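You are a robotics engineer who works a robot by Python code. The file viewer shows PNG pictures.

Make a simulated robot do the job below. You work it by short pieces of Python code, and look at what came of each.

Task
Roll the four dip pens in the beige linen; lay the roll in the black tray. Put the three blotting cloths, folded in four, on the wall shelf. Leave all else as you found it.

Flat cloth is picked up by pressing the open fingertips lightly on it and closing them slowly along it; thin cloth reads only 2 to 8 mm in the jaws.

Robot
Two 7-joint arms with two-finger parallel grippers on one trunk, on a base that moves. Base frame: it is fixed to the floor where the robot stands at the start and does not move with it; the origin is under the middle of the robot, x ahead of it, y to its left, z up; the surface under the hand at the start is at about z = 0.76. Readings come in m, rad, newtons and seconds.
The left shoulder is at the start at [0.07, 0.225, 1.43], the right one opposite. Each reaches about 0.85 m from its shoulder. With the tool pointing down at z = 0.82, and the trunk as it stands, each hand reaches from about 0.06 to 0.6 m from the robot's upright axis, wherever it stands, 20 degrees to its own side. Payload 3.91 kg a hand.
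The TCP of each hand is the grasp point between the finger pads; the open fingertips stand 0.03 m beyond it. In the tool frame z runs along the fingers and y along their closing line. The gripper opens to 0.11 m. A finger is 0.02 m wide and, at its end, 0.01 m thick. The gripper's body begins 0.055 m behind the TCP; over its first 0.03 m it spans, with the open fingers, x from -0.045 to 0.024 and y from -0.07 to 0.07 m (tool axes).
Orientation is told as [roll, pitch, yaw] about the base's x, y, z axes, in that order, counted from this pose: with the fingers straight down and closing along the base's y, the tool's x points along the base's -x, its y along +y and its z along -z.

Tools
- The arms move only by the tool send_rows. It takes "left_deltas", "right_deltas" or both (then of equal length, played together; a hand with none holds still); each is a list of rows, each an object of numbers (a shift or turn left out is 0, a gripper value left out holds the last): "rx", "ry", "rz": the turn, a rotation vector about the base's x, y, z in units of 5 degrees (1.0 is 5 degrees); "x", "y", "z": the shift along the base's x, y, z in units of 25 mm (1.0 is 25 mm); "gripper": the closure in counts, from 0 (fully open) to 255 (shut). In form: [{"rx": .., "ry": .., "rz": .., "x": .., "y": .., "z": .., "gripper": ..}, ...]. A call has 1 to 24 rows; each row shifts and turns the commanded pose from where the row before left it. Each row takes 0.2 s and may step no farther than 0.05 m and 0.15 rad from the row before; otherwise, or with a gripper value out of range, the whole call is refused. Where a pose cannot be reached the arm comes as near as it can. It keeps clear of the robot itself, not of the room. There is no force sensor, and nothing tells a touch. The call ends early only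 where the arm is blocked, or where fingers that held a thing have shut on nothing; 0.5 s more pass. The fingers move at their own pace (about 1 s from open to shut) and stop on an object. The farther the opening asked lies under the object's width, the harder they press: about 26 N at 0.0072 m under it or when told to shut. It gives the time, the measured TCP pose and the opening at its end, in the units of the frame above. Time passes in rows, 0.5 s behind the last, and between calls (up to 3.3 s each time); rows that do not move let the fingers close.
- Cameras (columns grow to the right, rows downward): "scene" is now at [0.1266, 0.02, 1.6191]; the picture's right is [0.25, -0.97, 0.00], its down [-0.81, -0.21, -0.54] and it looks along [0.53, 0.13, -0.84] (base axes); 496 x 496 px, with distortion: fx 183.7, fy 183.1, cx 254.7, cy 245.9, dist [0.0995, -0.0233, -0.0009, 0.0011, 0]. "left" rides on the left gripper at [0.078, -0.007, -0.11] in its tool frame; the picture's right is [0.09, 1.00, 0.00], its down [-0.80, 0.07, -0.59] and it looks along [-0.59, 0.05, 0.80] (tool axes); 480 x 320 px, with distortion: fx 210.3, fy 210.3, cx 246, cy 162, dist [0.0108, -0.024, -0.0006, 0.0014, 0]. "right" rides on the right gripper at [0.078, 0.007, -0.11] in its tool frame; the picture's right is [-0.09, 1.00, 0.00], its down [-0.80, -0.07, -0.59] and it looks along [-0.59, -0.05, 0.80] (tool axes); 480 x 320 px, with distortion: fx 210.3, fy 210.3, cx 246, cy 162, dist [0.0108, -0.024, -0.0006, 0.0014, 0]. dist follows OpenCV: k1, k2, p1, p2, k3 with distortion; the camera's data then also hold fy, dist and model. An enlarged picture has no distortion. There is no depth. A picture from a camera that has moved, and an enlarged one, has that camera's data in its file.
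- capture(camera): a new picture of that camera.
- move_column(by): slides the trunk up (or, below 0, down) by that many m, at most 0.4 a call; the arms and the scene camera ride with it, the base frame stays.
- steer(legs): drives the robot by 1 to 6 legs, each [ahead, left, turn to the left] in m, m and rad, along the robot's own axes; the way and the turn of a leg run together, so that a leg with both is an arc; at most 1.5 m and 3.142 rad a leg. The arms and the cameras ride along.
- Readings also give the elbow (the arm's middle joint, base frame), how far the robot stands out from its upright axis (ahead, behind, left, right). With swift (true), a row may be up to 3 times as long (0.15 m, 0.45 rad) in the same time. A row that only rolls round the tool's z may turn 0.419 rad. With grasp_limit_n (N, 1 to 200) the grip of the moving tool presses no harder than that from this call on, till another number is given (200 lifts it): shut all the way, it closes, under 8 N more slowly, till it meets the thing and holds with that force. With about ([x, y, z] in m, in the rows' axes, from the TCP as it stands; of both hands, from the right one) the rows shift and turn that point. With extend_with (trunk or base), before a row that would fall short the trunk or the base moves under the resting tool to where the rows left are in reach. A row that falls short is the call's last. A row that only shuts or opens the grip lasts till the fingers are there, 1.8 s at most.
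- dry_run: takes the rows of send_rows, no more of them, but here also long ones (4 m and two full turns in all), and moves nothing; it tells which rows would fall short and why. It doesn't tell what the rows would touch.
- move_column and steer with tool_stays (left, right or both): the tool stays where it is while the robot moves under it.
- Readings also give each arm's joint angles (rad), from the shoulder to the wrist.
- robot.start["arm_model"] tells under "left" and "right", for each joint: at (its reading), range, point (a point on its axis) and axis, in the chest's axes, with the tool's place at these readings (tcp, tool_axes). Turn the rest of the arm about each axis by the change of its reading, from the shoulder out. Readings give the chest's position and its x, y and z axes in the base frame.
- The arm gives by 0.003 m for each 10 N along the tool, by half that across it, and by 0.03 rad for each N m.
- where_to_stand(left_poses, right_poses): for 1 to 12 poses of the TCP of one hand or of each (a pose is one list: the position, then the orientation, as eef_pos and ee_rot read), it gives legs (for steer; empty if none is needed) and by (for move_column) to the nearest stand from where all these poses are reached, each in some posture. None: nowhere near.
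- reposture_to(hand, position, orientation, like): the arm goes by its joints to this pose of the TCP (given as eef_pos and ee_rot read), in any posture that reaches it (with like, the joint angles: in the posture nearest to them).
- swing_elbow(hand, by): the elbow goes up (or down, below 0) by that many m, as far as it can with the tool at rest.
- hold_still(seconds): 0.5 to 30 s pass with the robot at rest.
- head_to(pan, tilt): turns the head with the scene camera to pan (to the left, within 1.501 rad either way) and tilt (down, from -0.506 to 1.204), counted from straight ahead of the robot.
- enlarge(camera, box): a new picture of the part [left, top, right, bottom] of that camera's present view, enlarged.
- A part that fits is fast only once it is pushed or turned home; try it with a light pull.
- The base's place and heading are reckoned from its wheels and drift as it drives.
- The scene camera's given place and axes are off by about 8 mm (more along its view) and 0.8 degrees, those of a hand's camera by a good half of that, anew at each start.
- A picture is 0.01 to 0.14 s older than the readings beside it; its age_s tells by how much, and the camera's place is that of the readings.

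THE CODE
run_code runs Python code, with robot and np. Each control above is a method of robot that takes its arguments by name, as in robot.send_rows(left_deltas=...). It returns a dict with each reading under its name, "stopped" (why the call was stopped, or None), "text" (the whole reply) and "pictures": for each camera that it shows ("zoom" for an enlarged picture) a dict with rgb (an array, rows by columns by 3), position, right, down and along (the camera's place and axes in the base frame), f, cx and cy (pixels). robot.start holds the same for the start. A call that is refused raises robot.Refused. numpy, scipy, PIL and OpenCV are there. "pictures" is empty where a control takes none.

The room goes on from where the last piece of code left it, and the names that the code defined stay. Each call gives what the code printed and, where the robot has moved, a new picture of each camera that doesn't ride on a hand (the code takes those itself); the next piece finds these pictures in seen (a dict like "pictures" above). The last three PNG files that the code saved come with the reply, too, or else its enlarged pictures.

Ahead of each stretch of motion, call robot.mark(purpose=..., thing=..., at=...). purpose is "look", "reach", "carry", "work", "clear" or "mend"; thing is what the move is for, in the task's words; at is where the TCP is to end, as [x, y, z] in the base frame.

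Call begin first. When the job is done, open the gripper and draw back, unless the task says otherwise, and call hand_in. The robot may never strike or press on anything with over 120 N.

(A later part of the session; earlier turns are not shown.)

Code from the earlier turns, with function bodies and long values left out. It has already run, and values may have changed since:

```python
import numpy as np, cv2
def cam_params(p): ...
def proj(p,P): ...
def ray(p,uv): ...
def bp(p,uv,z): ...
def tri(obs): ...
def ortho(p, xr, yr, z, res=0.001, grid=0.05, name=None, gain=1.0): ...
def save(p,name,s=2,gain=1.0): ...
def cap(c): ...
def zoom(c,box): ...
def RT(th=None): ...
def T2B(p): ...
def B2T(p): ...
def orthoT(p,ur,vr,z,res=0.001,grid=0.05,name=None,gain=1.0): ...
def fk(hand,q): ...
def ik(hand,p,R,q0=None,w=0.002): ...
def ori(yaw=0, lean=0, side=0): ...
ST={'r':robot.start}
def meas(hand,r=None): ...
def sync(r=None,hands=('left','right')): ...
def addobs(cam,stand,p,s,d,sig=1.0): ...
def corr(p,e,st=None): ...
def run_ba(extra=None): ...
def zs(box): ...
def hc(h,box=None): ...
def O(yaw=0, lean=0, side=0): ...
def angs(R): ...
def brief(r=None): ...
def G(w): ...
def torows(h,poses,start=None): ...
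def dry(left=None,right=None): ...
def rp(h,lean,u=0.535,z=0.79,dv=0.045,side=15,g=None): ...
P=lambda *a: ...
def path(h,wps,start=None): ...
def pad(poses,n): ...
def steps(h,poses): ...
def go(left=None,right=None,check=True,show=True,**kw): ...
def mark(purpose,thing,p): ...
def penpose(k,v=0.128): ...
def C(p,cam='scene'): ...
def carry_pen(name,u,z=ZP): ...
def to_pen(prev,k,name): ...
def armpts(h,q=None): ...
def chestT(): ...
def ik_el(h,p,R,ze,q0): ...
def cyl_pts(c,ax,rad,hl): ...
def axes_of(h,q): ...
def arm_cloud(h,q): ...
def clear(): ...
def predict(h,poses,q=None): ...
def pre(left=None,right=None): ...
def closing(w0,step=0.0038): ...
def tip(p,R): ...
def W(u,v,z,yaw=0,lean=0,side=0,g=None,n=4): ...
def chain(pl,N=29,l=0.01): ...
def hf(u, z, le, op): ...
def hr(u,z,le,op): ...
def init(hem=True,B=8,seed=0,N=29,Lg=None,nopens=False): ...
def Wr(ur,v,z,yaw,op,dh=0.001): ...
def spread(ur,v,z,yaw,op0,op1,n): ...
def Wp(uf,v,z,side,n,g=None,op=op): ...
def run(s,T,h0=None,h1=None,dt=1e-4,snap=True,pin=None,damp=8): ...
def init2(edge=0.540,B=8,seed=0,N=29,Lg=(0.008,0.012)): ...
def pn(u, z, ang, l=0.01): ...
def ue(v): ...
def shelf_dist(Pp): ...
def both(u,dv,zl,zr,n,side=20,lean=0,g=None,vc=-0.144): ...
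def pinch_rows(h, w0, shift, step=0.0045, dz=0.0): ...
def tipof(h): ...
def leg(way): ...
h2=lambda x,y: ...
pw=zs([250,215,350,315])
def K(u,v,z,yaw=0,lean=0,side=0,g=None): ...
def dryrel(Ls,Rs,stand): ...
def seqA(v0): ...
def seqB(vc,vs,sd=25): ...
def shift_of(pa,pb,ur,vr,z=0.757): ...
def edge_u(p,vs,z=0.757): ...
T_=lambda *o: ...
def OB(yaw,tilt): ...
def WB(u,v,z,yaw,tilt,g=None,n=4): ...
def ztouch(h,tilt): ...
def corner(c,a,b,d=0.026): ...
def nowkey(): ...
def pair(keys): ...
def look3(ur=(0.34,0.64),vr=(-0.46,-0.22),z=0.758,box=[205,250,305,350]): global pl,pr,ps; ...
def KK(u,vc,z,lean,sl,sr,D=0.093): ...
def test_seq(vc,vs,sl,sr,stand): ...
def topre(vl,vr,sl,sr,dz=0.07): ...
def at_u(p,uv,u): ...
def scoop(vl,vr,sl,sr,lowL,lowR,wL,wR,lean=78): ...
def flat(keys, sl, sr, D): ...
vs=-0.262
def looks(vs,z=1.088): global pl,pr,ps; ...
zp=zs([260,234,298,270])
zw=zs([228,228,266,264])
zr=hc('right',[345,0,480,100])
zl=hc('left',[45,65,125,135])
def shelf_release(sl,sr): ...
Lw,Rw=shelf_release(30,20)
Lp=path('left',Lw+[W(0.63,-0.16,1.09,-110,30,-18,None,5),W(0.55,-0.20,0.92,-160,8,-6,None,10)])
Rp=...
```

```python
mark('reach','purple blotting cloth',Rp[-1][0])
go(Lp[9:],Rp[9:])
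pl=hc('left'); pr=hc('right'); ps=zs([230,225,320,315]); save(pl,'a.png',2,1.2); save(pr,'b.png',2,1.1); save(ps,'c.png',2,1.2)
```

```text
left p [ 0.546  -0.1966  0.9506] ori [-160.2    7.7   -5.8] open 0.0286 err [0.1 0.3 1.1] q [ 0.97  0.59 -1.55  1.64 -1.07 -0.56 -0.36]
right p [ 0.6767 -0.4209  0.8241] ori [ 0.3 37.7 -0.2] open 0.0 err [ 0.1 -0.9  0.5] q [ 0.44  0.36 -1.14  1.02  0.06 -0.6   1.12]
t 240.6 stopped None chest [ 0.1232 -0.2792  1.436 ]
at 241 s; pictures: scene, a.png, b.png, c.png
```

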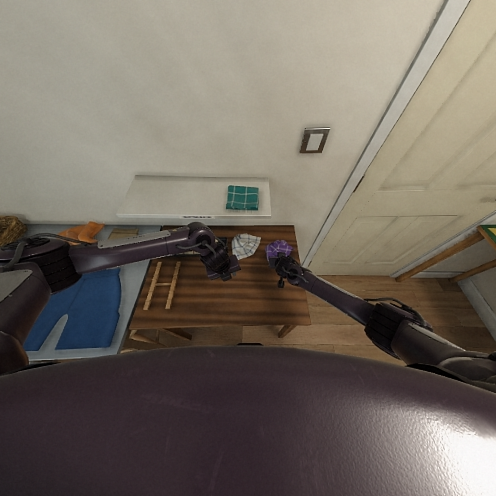

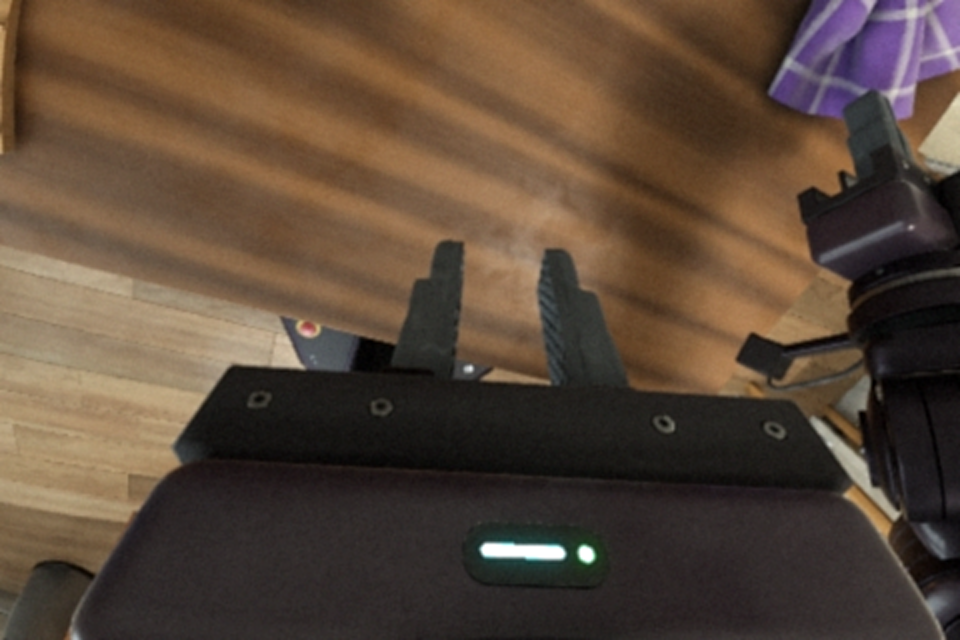

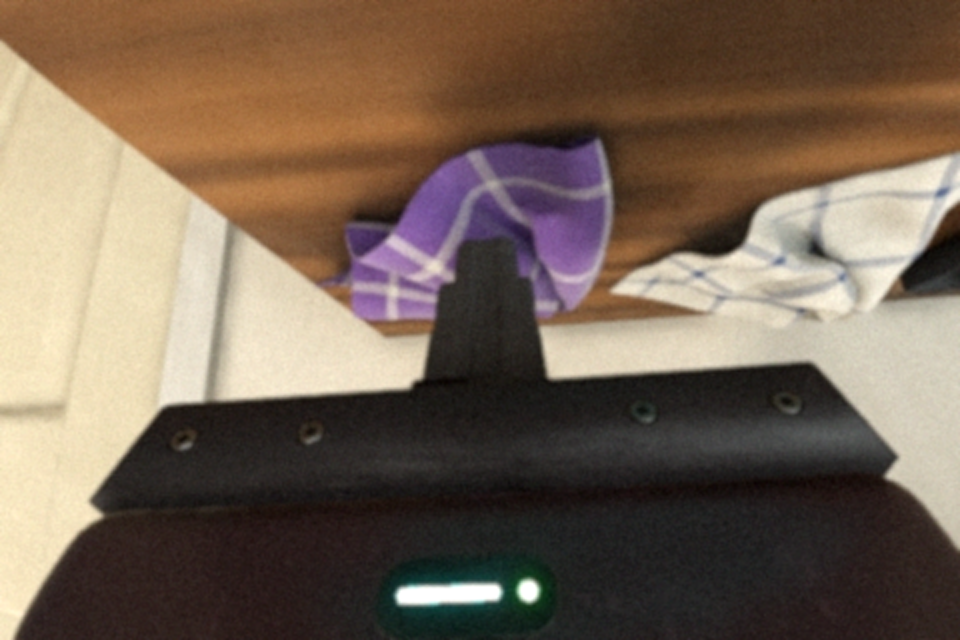

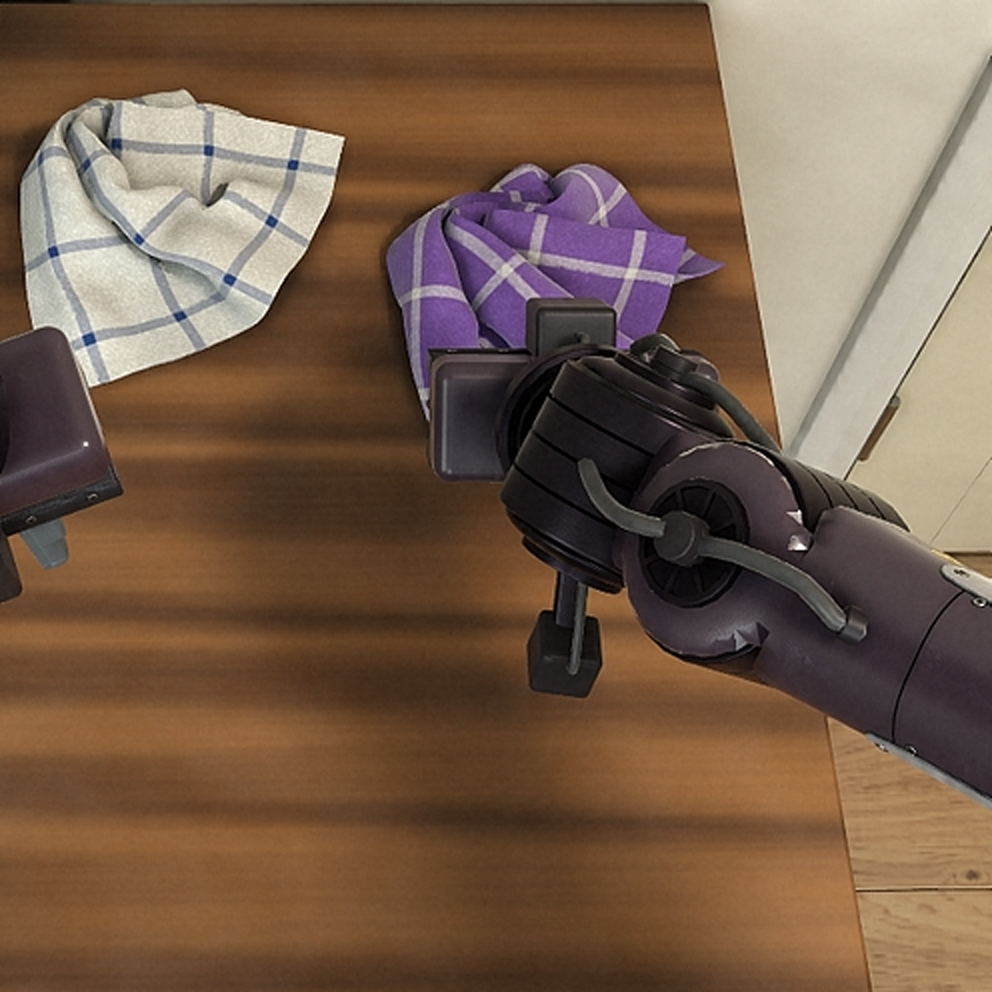

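```python
Rp=path('right',[W(0.704,-0.418,0.772,0,38,0,None,2),W(0.704,-0.418,0.7643,0,38,0,None,2),W(0.668,-0.458,0.7643,0,38,0,None,4),W(0.615,-0.462,0.7643,0,38,0,None,3)])
pre(None,Rp)
mark('work','purple blotting cloth',Rp[-1][0])
go(None,Rp)
pl=hc('left'); pr=hc('right'); ps=zs([250,230,320,300]); save(pl,'a.png',2,1.2); save(pr,'b.png',2,1.1); save(ps,'c.png',2,1.2)
```

```text
right min shelf 0.132 maxerr 0.0 qend [ 0.28  0.5  -1.19  1.14  0.21 -0.53  1.12] min j6 -0.55
every row is in reach
left p [ 0.5452 -0.1971  0.9511] ori [-160.3    7.8   -5.9] open 0.0286 err [-0.6 -0.2  1.6] q [ 0.97  0.58 -1.55  1.64 -1.07 -0.56 -0.36]
right p [ 0.5976 -0.4637  0.7907] ori [ 0.3 38.  -0. ] open 0.0 err [ 1.1 -1.7  2.8] q [ 0.29  0.51 -1.19  1.15  0.2  -0.54  1.12]
t 243.0 stopped None chest [ 0.121  -0.2801  1.4353]
at 243 s; pictures: scene, a.png, b.png, c.png
```

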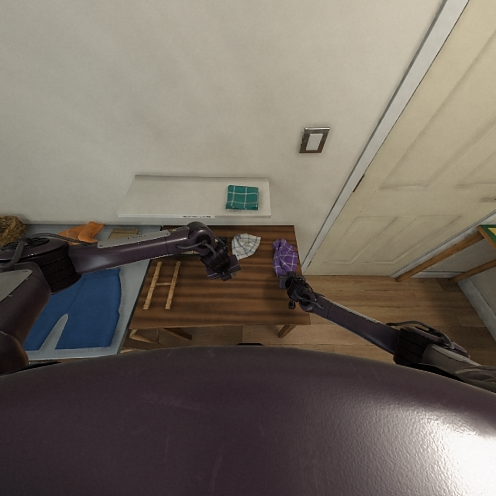

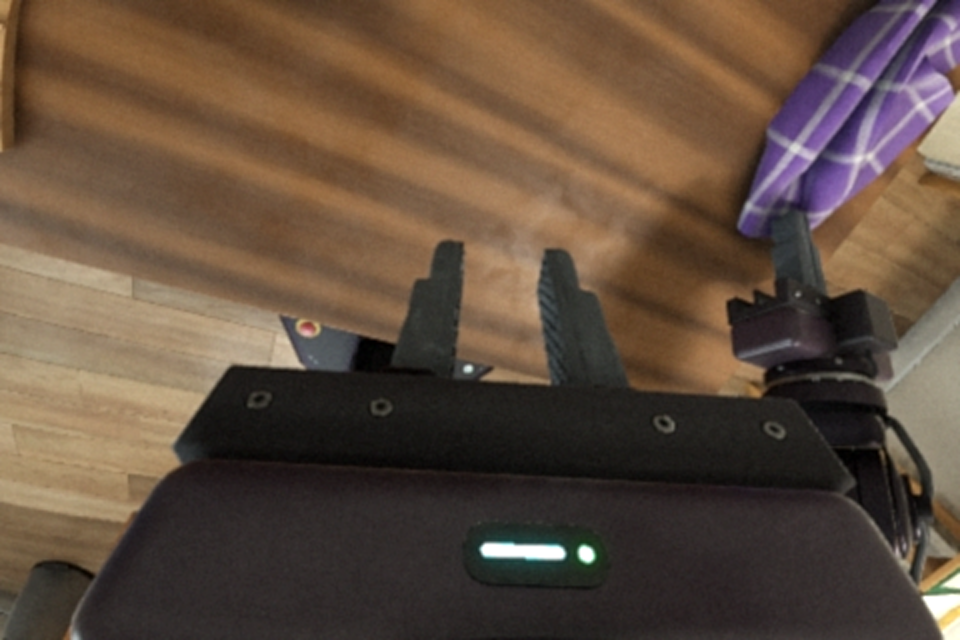

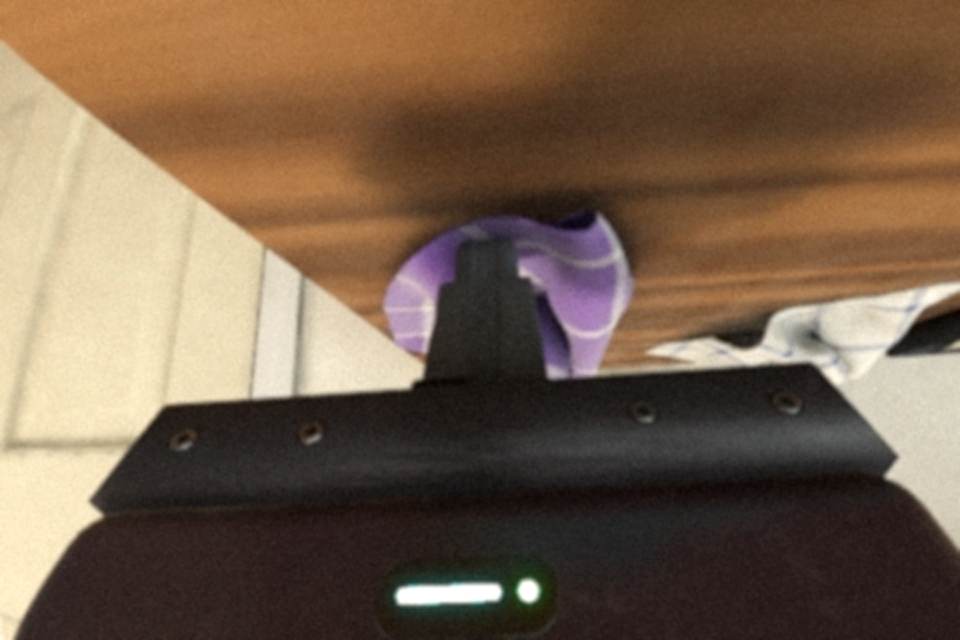

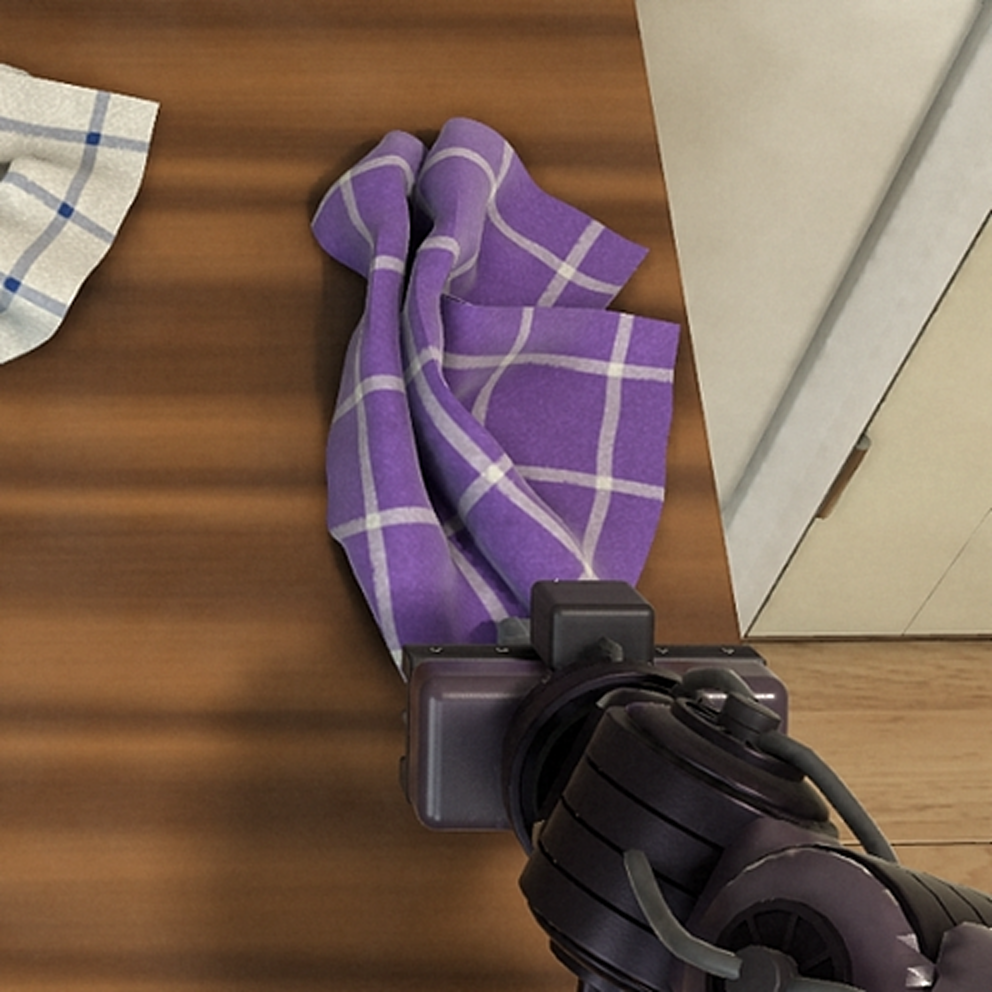

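```python
Rp=path('right',[W(0.555,-0.425,0.7643,0,38,0,None,3),W(0.44,-0.25,0.7643,0,38,0,None,8)])
pre(None,Rp)
mark('work','purple blotting cloth',Rp[-1][0])
go(None,Rp)
pl=hc('left'); pr=hc('right'); ps=zs([225,250,315,335]); save(pl,'a.png',2,1.2); save(pr,'b.png',2,1.1); save(ps,'c.png',2,1.2)
```

```text
right min shelf 0.235 maxerr 0.0 qend [ 0.11  0.1  -1.56  1.07  0.82 -0.77  0.91] min j6 -0.77
every row is in reach
left p [ 0.5456 -0.1963  0.9512] ori [-160.2    7.7   -5.9] open 0.0286 err [-0.2  0.6  1.7] q [ 0.97  0.58 -1.55  1.63 -1.07 -0.56 -0.36]
right p [ 0.4225 -0.2508  0.7909] ori [ 0.3 38.  -0.2] open 0.0 err [ 0.9 -0.8  3. ] q [ 0.13  0.11 -1.58  1.09  0.82 -0.79  0.92]
t 245.5 stopped None chest [ 0.1206 -0.2786  1.4354]
at 246 s; pictures: scene, a.png, b.png, c.png
```

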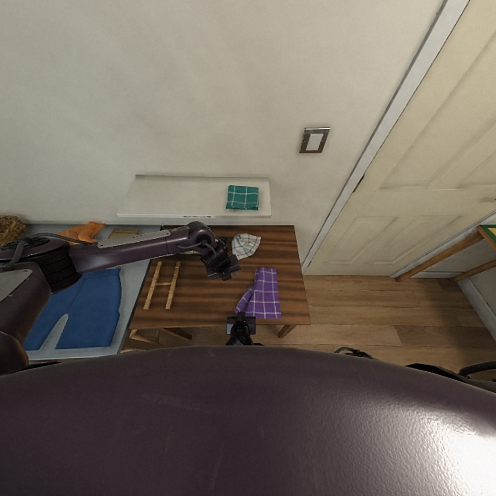

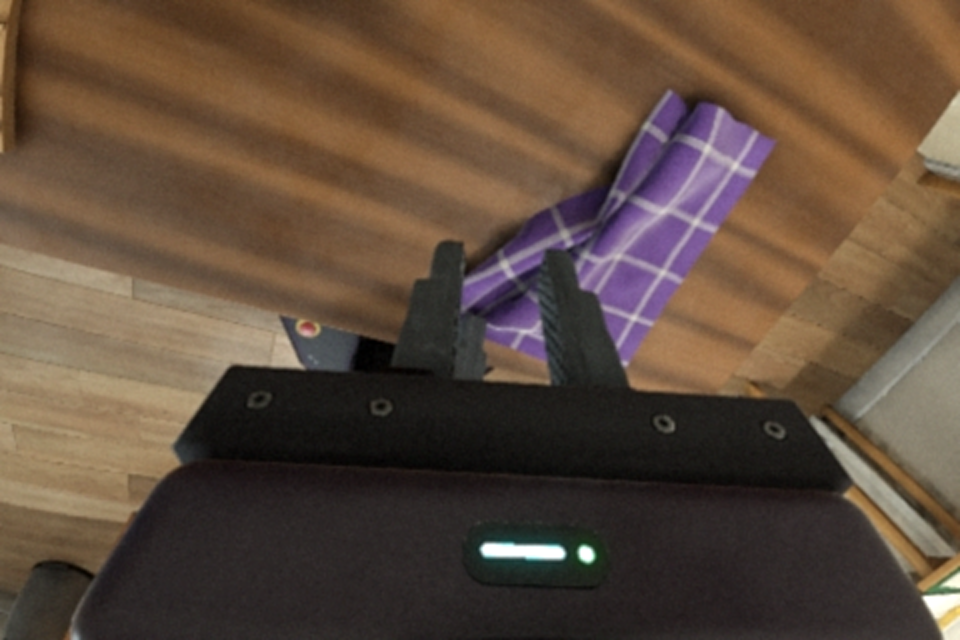

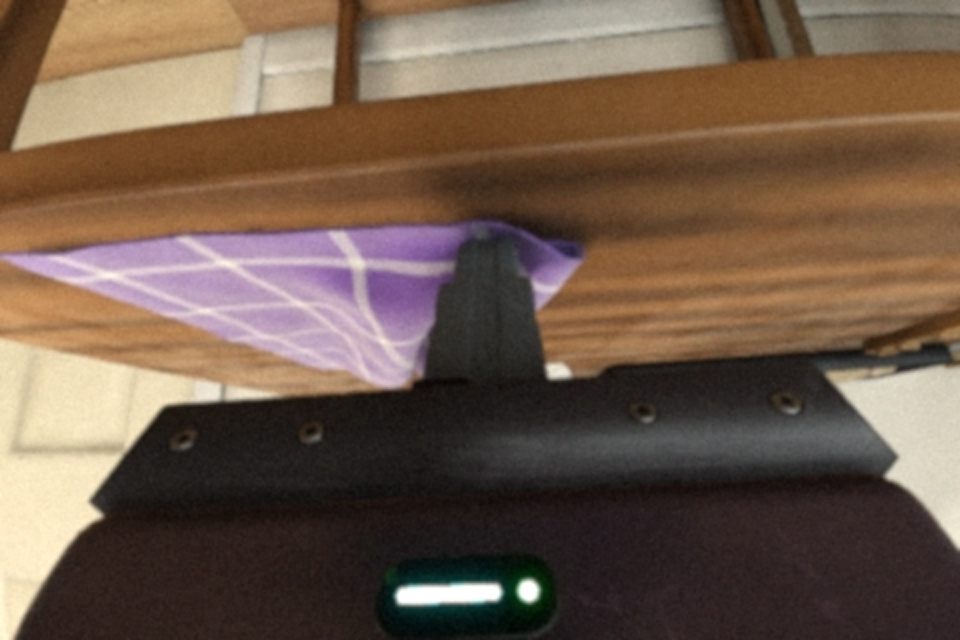

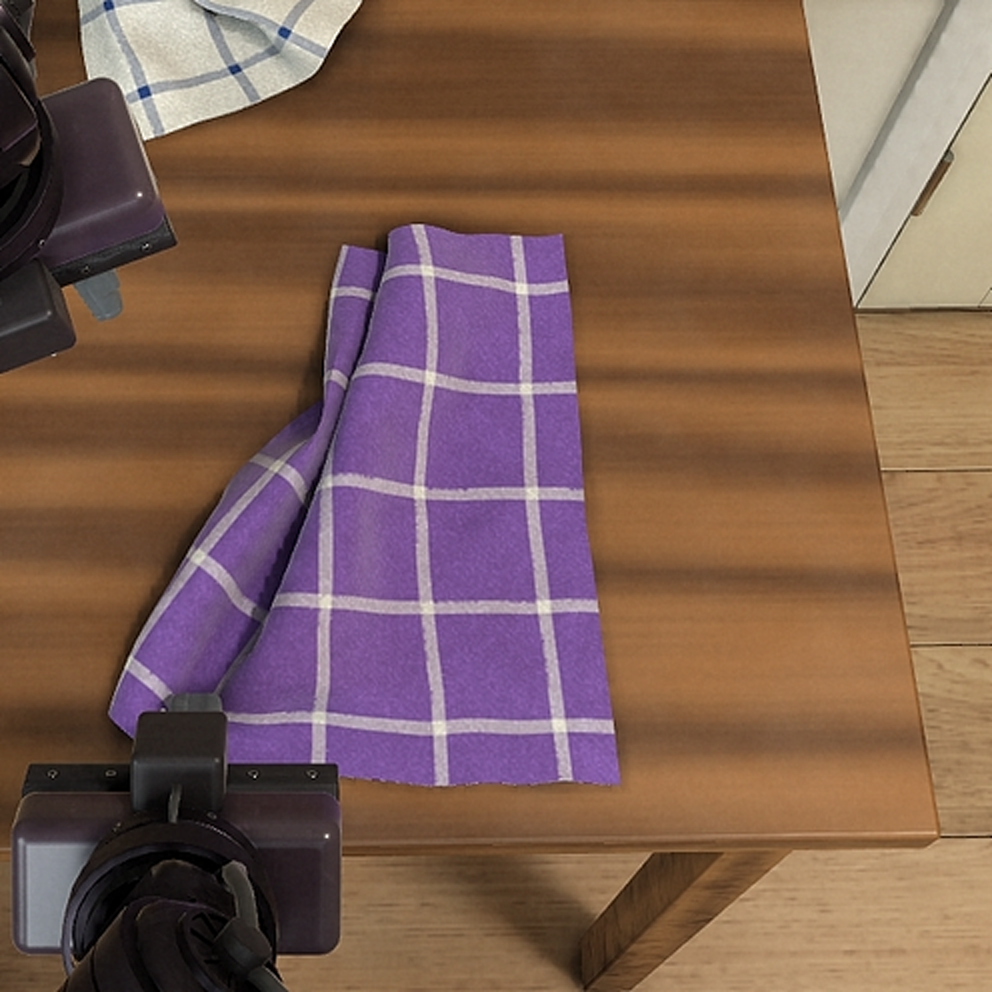

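```python
Bq=bp(ps,[h2(621,785),h2(565,782),h2(614,728),h2(442,785)],0.758); Cq=bp(ps,[h2(563,235),h2(516,237),h2(568,287),h2(577,387)],0.758)
print(Bq.round(4),Cq.round(4)); print('C left cam',bp(pl,h2(775,141),0.758),T_((pl,(775,141)),(ps,(563,235))))
cB,yB=corner(*Bq[:3],d=0.027); cC,yC=corner(*Cq[:3],d=0.027); print(cB,yB,cC,yC,np.linalg.norm(Bq[0]-Cq[0]))
Rp=path('right',[W(0.445,-0.255,0.80,5,34,0,G(0.029),2),W(0.53,-0.37,0.86,60,15,5,None,8),WB(cC[0],cC[1],0.80,yC,0,None,10)])
Lp=path('left',[(None,None,None,5),W(0.47,-0.27,0.89,-148,3,-4,None,7),WB(cB[0],cB[1],0.80,yB-180,0,None,8)])
print(steps('left',Lp),steps('right',Rp)); pre(Lp,Rp)
```

```text
[[ 0.4177 -0.4202  0.758 ]
 [ 0.4188 -0.3979  0.758 ]
 [ 0.4396 -0.419   0.758 ]
 [ 0.4174 -0.3489  0.758 ]] [[ 0.6584 -0.4116  0.758 ]
 [ 0.6572 -0.3899  0.758 ]
 [ 0.6324 -0.4123  0.758 ]
 [ 0.5846 -0.4133  0.758 ]]
C left cam [[ 0.6603 -0.4109  0.758 ]] (array([ 0.6601, -0.4122,  0.7559]), [0.0006326944890110987, 0.0006326944890109385])
[ 0.4368 -0.401 ] 45.218877084351085 [ 0.6386 -0.3933] 137.3920537856738 0.2408466270126479
(np.float64(0.027538355607486333), np.float64(0.04489269730189846)) (np.float64(0.025607754684535095), np.float64(0.18154239758473514))
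left min shelf 0.141 maxerr 0.0 qend [ 0.69 -0.2  -1.6   0.82 -0.99 -0.7   0.04] min j6 -0.73
right min shelf 0.037 maxerr 0.0 qend [ 0.8   0.1  -1.12  0.5  -0.95 -0.59 -0.8 ] min j6 -1.06
every row is in reach
at 246 s; pictures: scene
```

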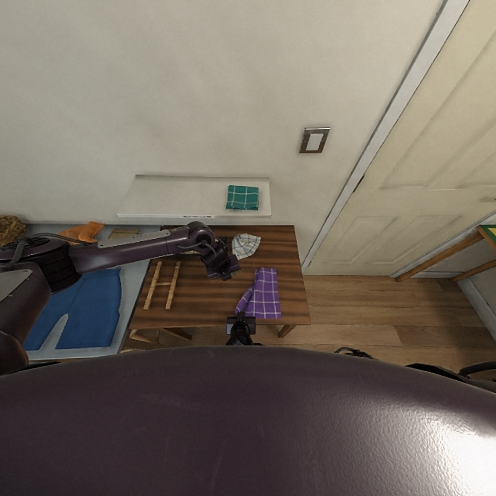

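```python
def lay_test(ch,v0,tl_,tr_,start):
    Lq,Rq=pair([start,(0.51,-0.385,0.88,0.88,0,0.178,-135,136,0,0,3),(0.492,v0,0.995,0.995,0,0.181,-135,135,tl_,tr_,3),(0.492,v0+0.16,0.865,0.865,0,0.181,-135,135,0,0,5),(0.492,v0+0.04,0.77,0.77,0,0.181,-135,135,0,0,4)])
    d=np.array([0,0,ch-B2T(ST['r']['chest position'])[2]])
    Ls=[Lp[11],Lp[-1]]+[(p-d,R,g) for p,R,g in [WB(cB[0],cB[1],0.76,yB-180,0)[:3]]+Lq]
    Rs=[Rp[9],Rp[-1]]+[(p-d,R,g) for p,R,g in [WB(cC[0],cC[1],0.76,yC,0)[:3]]+Rq]
    print(ch,v0,tl_,tr_,dry(Ls,Rs)[:450])
st=((cB[0]+cC[0])/2,(cB[1]+cC[1])/2,0.76,0.76,2,0.202,-135,137,0,0,0)
for ch in (1.39,1.40,1.41):
    for v0 in (-0.37,-0.40): lay_test(ch,v0,0,0,st)
```

```text
1.39 -0.37 0 0 every row is in reach
1.39 -0.4 0 0 every row is in reach
1.4 -0.37 0 0 every row is in reach
1.4 -0.4 0 0 every row is in reach
1.41 -0.37 0 0 left hand would fall short: row 3 (row 3: the arm would meet the robot's body; short by 0.01 m and 0.0 rad; another posture of the arm reaches the last pose; with extend_with the robot looks for a place from which the rows are in reach)
1.41 -0.4 0 0 left hand would fall short: row 3 (row 3: the arm would meet the robot's body; short by 0.01 m and 0.0 rad; another posture of the arm reaches the last pose; with extend_with the robot looks for a place from which the rows are in reach)
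at 246 s; pictures: scene
```

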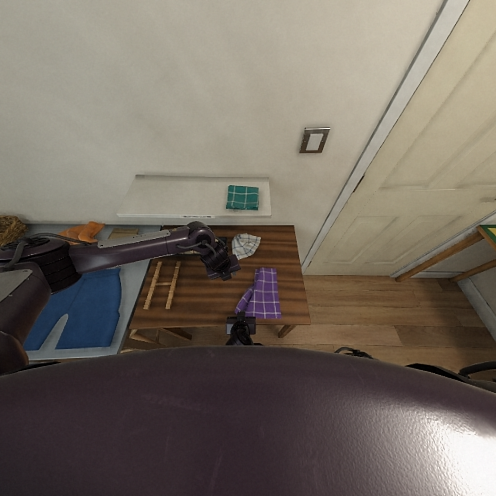

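```python
Rp=path('right',[W(0.445,-0.255,0.80,6,34,0,G(0.029),2),W(0.53,-0.37,0.86,68,15,5,None,10),WB(cC[0],cC[1],0.825,yC,0,None,11)])
Lp=path('left',[(None,None,None,7),W(0.47,-0.27,0.89,-148,3,-4,None,8),WB(cB[0],cB[1],0.825,yB-180,0,None,8)])
print(steps('left',Lp),steps('right',Rp)); pre(Lp,Rp)
mark('reach','purple blotting cloth',Rp[-1][0]-[0,0,0.05])
go(Lp,Rp)
r=robot.move_column(by=-0.05); sync(r); brief()
pl=hc('left',[150,30,350,170]); pr=hc('right',[150,30,350,170]); save(pl,'a.png',2,1.2); save(pr,'b.png',2,1.1)
```

```text
(np.float64(0.025478693396526593), np.float64(0.04112486881239601)) (np.float64(0.021861326090845914), np.float64(0.14837755464842808))
left min shelf 0.141 maxerr 0.0 qend [ 0.71 -0.17 -1.57  0.93 -1.08 -0.74  0.13] min j6 -0.74
right min shelf 0.037 maxerr 0.0 qend [ 0.8   0.17 -1.11  0.66 -1.04 -0.63 -0.7 ] min j6 -1.07
every row is in reach
left p [ 0.4378 -0.4001  0.8559] ori [-135.    -0.2   -0. ] open 0.0286 err [1.  0.9 0.9] q [ 0.71 -0.16 -1.57  0.94 -1.08 -0.74  0.13]
right p [ 0.639  -0.3945  0.855 ] ori [137.6   0.2   0. ] open 0.0291 err [ 0.4 -1.2  0. ] q [ 0.8   0.18 -1.11  0.68 -1.04 -0.64 -0.69]
t 251.2 stopped None chest [ 0.1228 -0.2811  1.4362]
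left p [ 0.4375 -0.3997  0.8064] ori [-135.   -0.    0.] open 0.0286 err [0. 0. 0.] q [ 0.72 -0.16 -1.59  0.95 -1.09 -0.72  0.15]
right p [ 0.639  -0.3936  0.806 ] ori [137.6   0.2   0. ] open 0.0291 err [0. 0. 0.] q [ 0.8   0.18 -1.1   0.69 -1.04 -0.64 -0.7 ]
t 252.4 stopped None chest [ 0.1223 -0.2812  1.386 ]
at 252 s; pictures: scene, a.png, b.png
```

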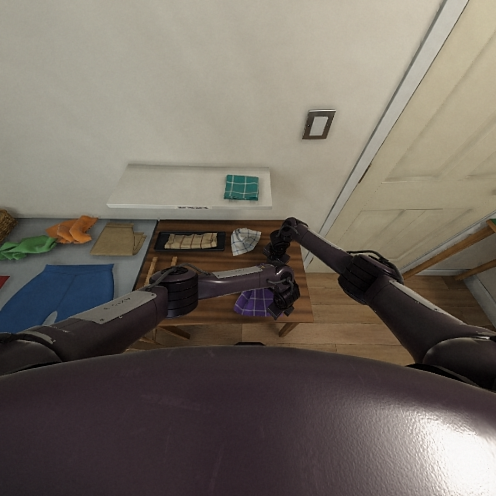

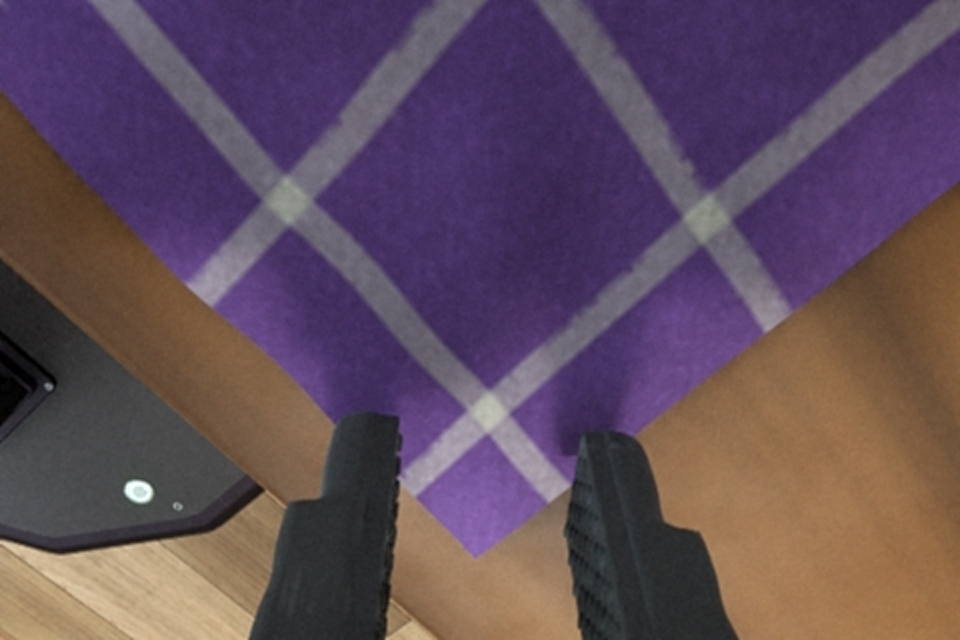

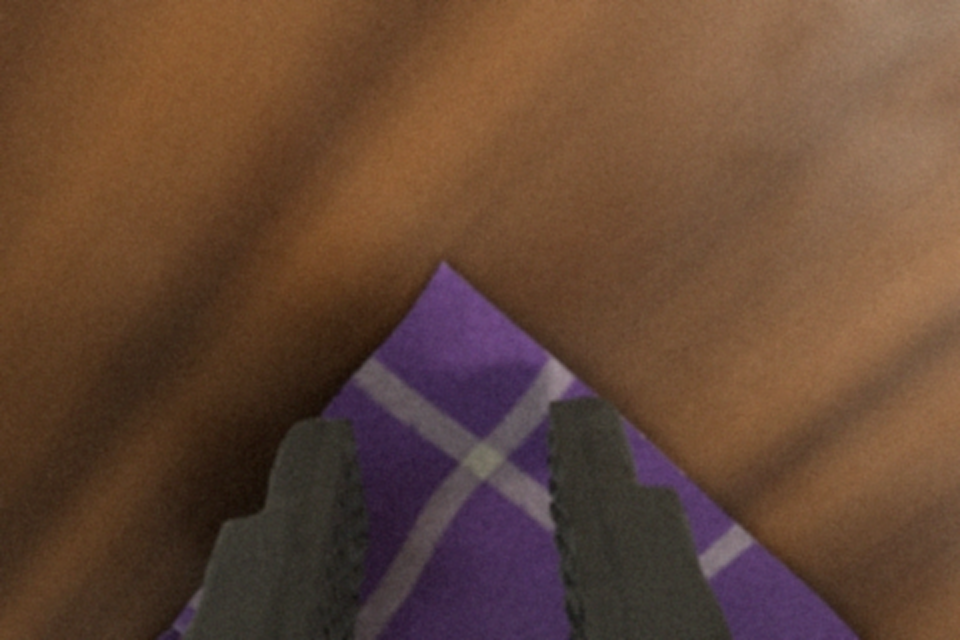

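```python
qB=bp(pl,[h2(477,556),h2(200,295),h2(778,320)],0.758); qC=bp(pr,[h2(444,262),h2(365,368),h2(745,533)],0.758)
cB,yB=corner(*qB,d=0.027); cC,yC=corner(*qC,d=0.027); print(qB[0],cB,yB,qC[0],cC,yC)
assert np.linalg.norm(cB-tipof('left')[:2])<0.008 and np.linalg.norm(cC-tipof('right')[:2])<0.008
cl=[None]+closing(0.029)+[None]
Lp=path('left',[WB(cB[0]-0.001,cB[1],0.767,-135,0,None,2),WB(cB[0]-0.001,cB[1],ztouch('left',0)-0.0022,-135,0,None,2),(None,None,cl,len(cl))])
Rp=path('right',[WB(cC[0]-0.001,cC[1],0.767,137,0,None,2),WB(cC[0]-0.001,cC[1],ztouch('right',0)-0.0022,137,0,None,2),(None,None,cl,len(cl))])
pre(Lp,Rp)
mark('reach','purple blotting cloth',Lp[-1][0])
go(Lp,Rp)
pl=hc('left',[150,30,350,170]); pr=hc('right',[150,30,350,170]); save(pl,'a.png',2,1.4); save(pr,'b.png',2,1.4)
```

```text
[ 0.4185 -0.4202  0.758 ] [ 0.4368 -0.4004] 47.41153725923928 [ 0.6575 -0.4125  0.758 ] [ 0.6375 -0.3944] 137.96101816395145
left min shelf 0.18 maxerr 0.0 qend [ 0.71 -0.18 -1.62  0.88 -1.02 -0.7   0.1 ] min j6 -0.72
right min shelf 0.05 maxerr 0.0 qend [ 0.79  0.14 -1.12  0.6  -0.98 -0.62 -0.74] min j6 -0.64
every row is in reach
left p [ 0.4366 -0.4013  0.7918] ori [-135.2    0.2   -0. ] open 0.0036 err [ 0.9 -0.9  2.5] q [ 0.71 -0.18 -1.62  0.88 -1.03 -0.7   0.09]
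right p [ 0.6367 -0.3939  0.791 ] ori [137.2  -0.1   0.3] open 0.0 err [0.2 0.5 2.6] q [ 0.79  0.14 -1.12  0.6  -0.99 -0.61 -0.74]
t 261.6 stopped None chest [ 0.1207 -0.2807  1.3861]
at 262 s; pictures: scene, a.png, b.png
```

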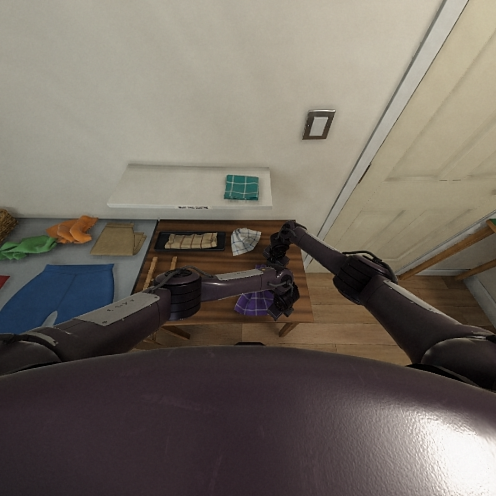

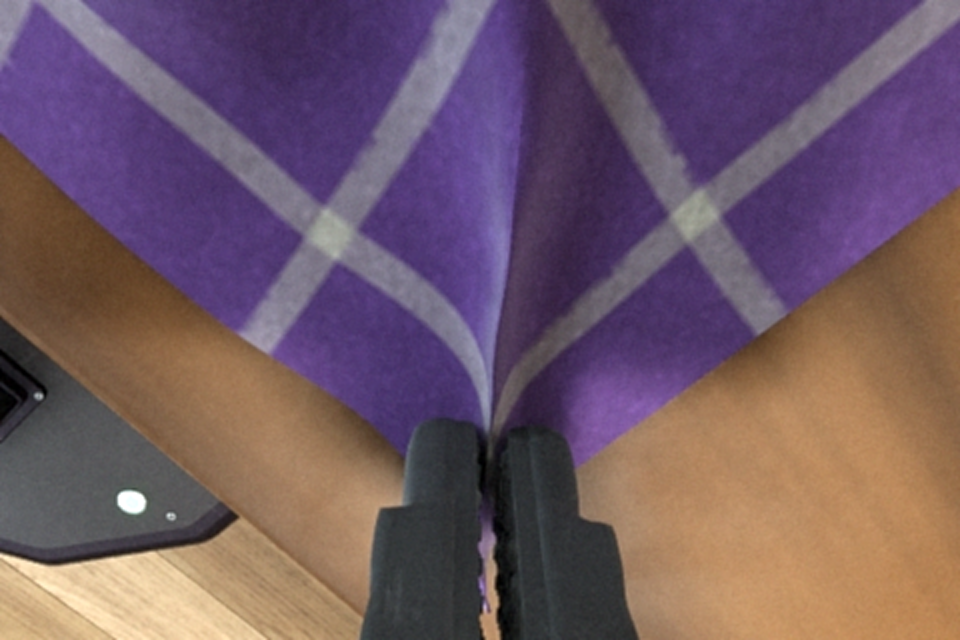

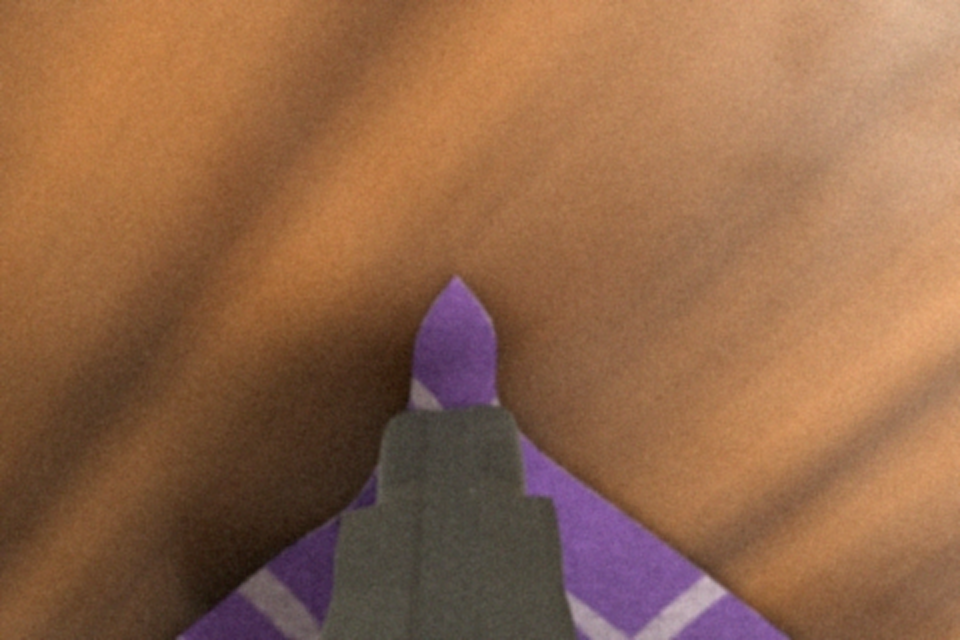

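```python
Rp=path('right',[WB(cC[0]-0.004,cC[1]+0.003,0.774,137,0,[None,G(0.035),None],3)])
mark('mend','purple blotting cloth',Rp[-1][0])
go(None,Rp)
pr=hc('right',[150,30,350,170]); save(pr,'b.png',2,1.4)
```

```text
left p [ 0.4363 -0.4012  0.7918] ori [-134.8    0.1   -0.1] open 0.0021 err [ 0.5 -0.8  2.5] q [ 0.71 -0.18 -1.61  0.89 -1.03 -0.71  0.1 ]
right p [ 0.633  -0.3916  0.8036] ori [137.2  -0.2  -0.2] open 0.0351 err [-0.4 -0.2 -0.4] q [ 0.78  0.18 -1.11  0.7  -1.04 -0.65 -0.68]
t 263.0 stopped None chest [ 0.122  -0.2809  1.386 ]
at 263 s; pictures: scene, b.png
```

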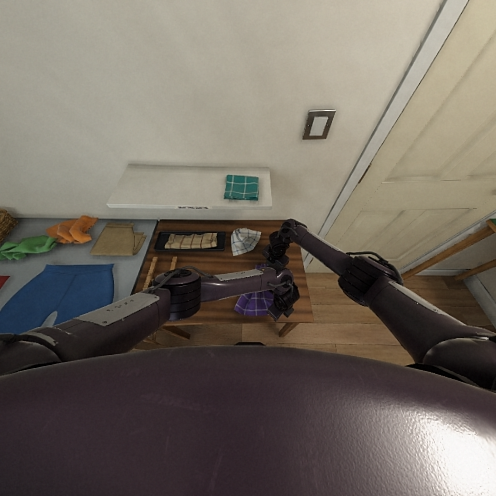

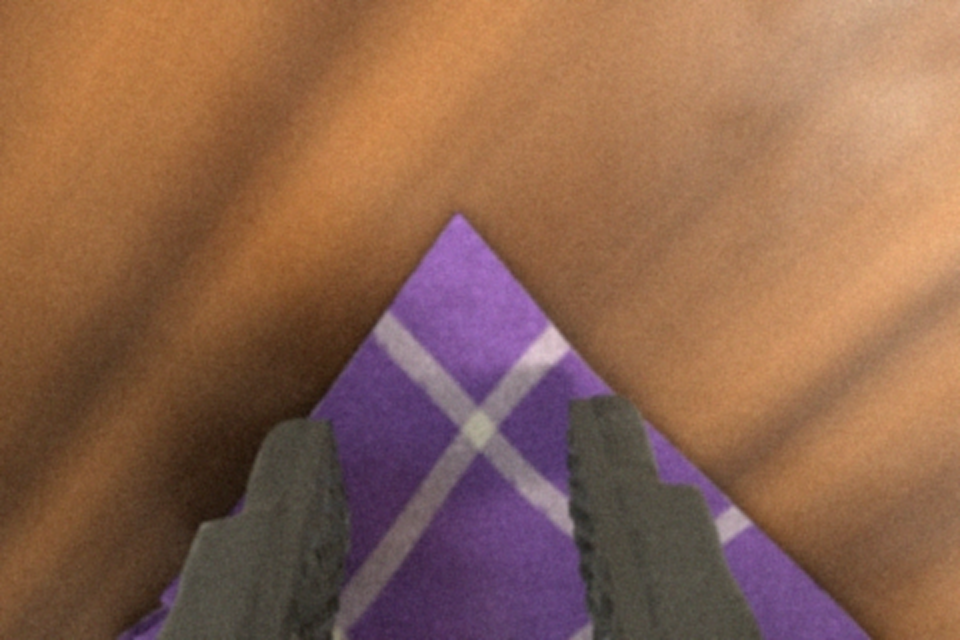

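```python
qC=bp(pr,[h2(458,213),h2(330,395),h2(748,520)],0.759)
cC,yC=corner(*qC,d=0.031); print(qC[0],cC,yC)
assert np.linalg.norm(cC-tipof('right')[:2])<0.008
cl=[None]+closing(0.035)+[None]
Rp=path('right',[WB(cC[0],cC[1],0.766,137,0,None,1),WB(cC[0],cC[1],ztouch('right',0)-0.0022,137,0,None,2),(None,None,cl,len(cl))])
mark('mend','purple blotting cloth',Rp[-1][0])
go(None,Rp)
pr=hc('right',[150,30,350,170]); save(pr,'b.png',2,1.4)
```

```text
[ 0.655  -0.4184  0.759 ] [ 0.6326 -0.397 ] 136.297959820551
left p [ 0.4363 -0.4011  0.7918] ori [-134.7    0.2   -0. ] open 0.0021 err [ 0.5 -0.7  2.5] q [ 0.71 -0.18 -1.61  0.88 -1.03 -0.7   0.1 ]
right p [ 0.6323 -0.3967  0.7909] ori [137.3  -0.2  -0. ] open 0.0029 err [-0.4  0.3  2.5] q [ 0.78  0.16 -1.12  0.63 -1.   -0.62 -0.73]
t 270.7 stopped None chest [ 0.1206 -0.2807  1.3861]
at 271 s; pictures: scene, b.png
```

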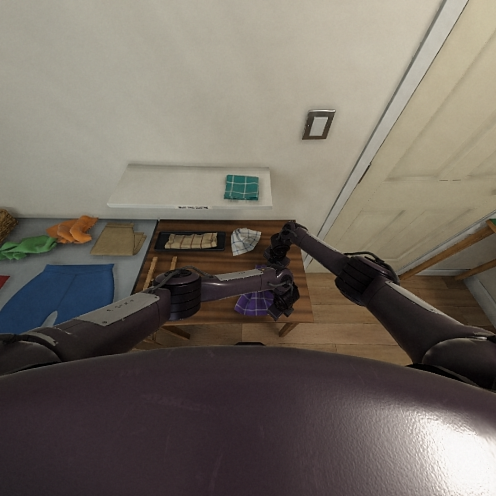

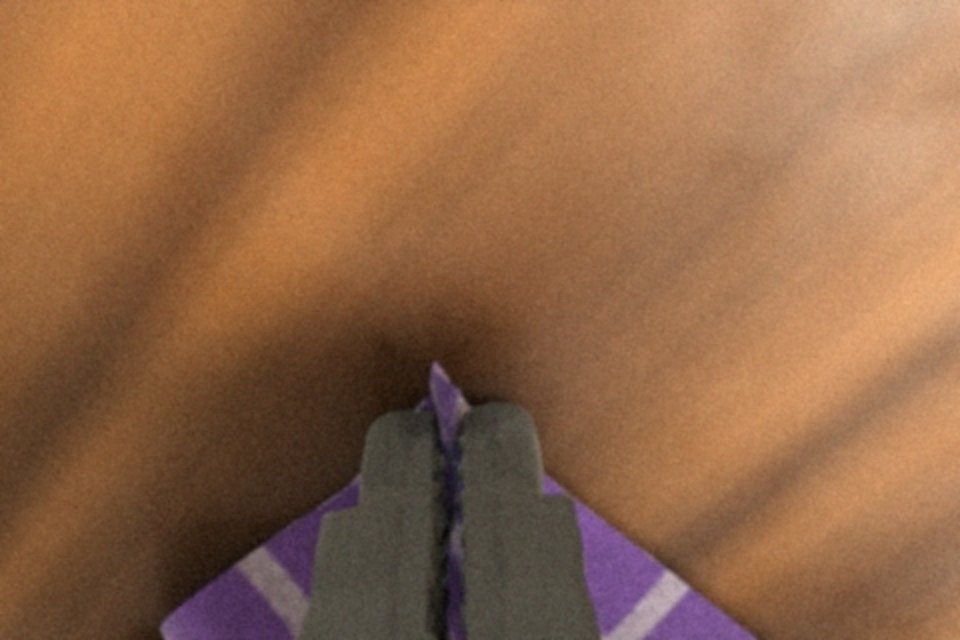

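```python
k0=list(nowkey()[:8])+[0,0,0]; print(np.round(k0,3))
k1=(0.491,-0.375,0.997,0.997,0,0.188,-135,135,0,0,6)
Lp,Rp=pair([tuple(k0),(0.515,-0.39,0.86,0.86,0.5,0.188,-135,136,0,0,5),k1])
print(steps('left',Lp),steps('right',Rp)); pre(Lp,Rp)
mark('work','purple blotting cloth',Lp[-1][0])
go(Lp,Rp)
pl=hc('left'); pr=hc('right'); ps=zs([225,240,335,350]); save(pl,'a.png',2,1.2); save(pr,'b.png',2,1.1); save(ps,'c.png',2,1.2)
```

```text
[   0.534   -0.399    0.759    0.758    0.972    0.197 -135.     137.
    0.       0.       0.   ]
(np.float64(0.030668622160266026), np.float64(0.0)) (np.float64(0.030615733825810496), np.float64(0.00458298390545807))
left min shelf 0.18 maxerr 0.0 qend [ 1.4  -0.1  -1.76  1.76 -1.44 -0.2   1.08] min j6 -0.8
right min shelf 0.056 maxerr 0.0 qend [ 1.38  0.48 -1.62  1.6  -1.44 -0.17  0.32] min j6 -0.77
every row is in reach
left p [ 0.3964 -0.3762  1.0266] ori [-134.8   -0.     0. ] open 0.0021 err [-0.6 -1.2 -0.4] q [ 1.39 -0.1  -1.74  1.77 -1.45 -0.21  1.09]
right p [ 0.5847 -0.375   1.0266] ori [135.2   0.1   0.2] open 0.0026 err [-0.3 -0.  -0.4] q [ 1.35  0.49 -1.58  1.61 -1.46 -0.2   0.32]
t 274.0 stopped None chest [ 0.1228 -0.2811  1.3854]
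at 274 s; pictures: scene, a.png, b.png, c.png
```

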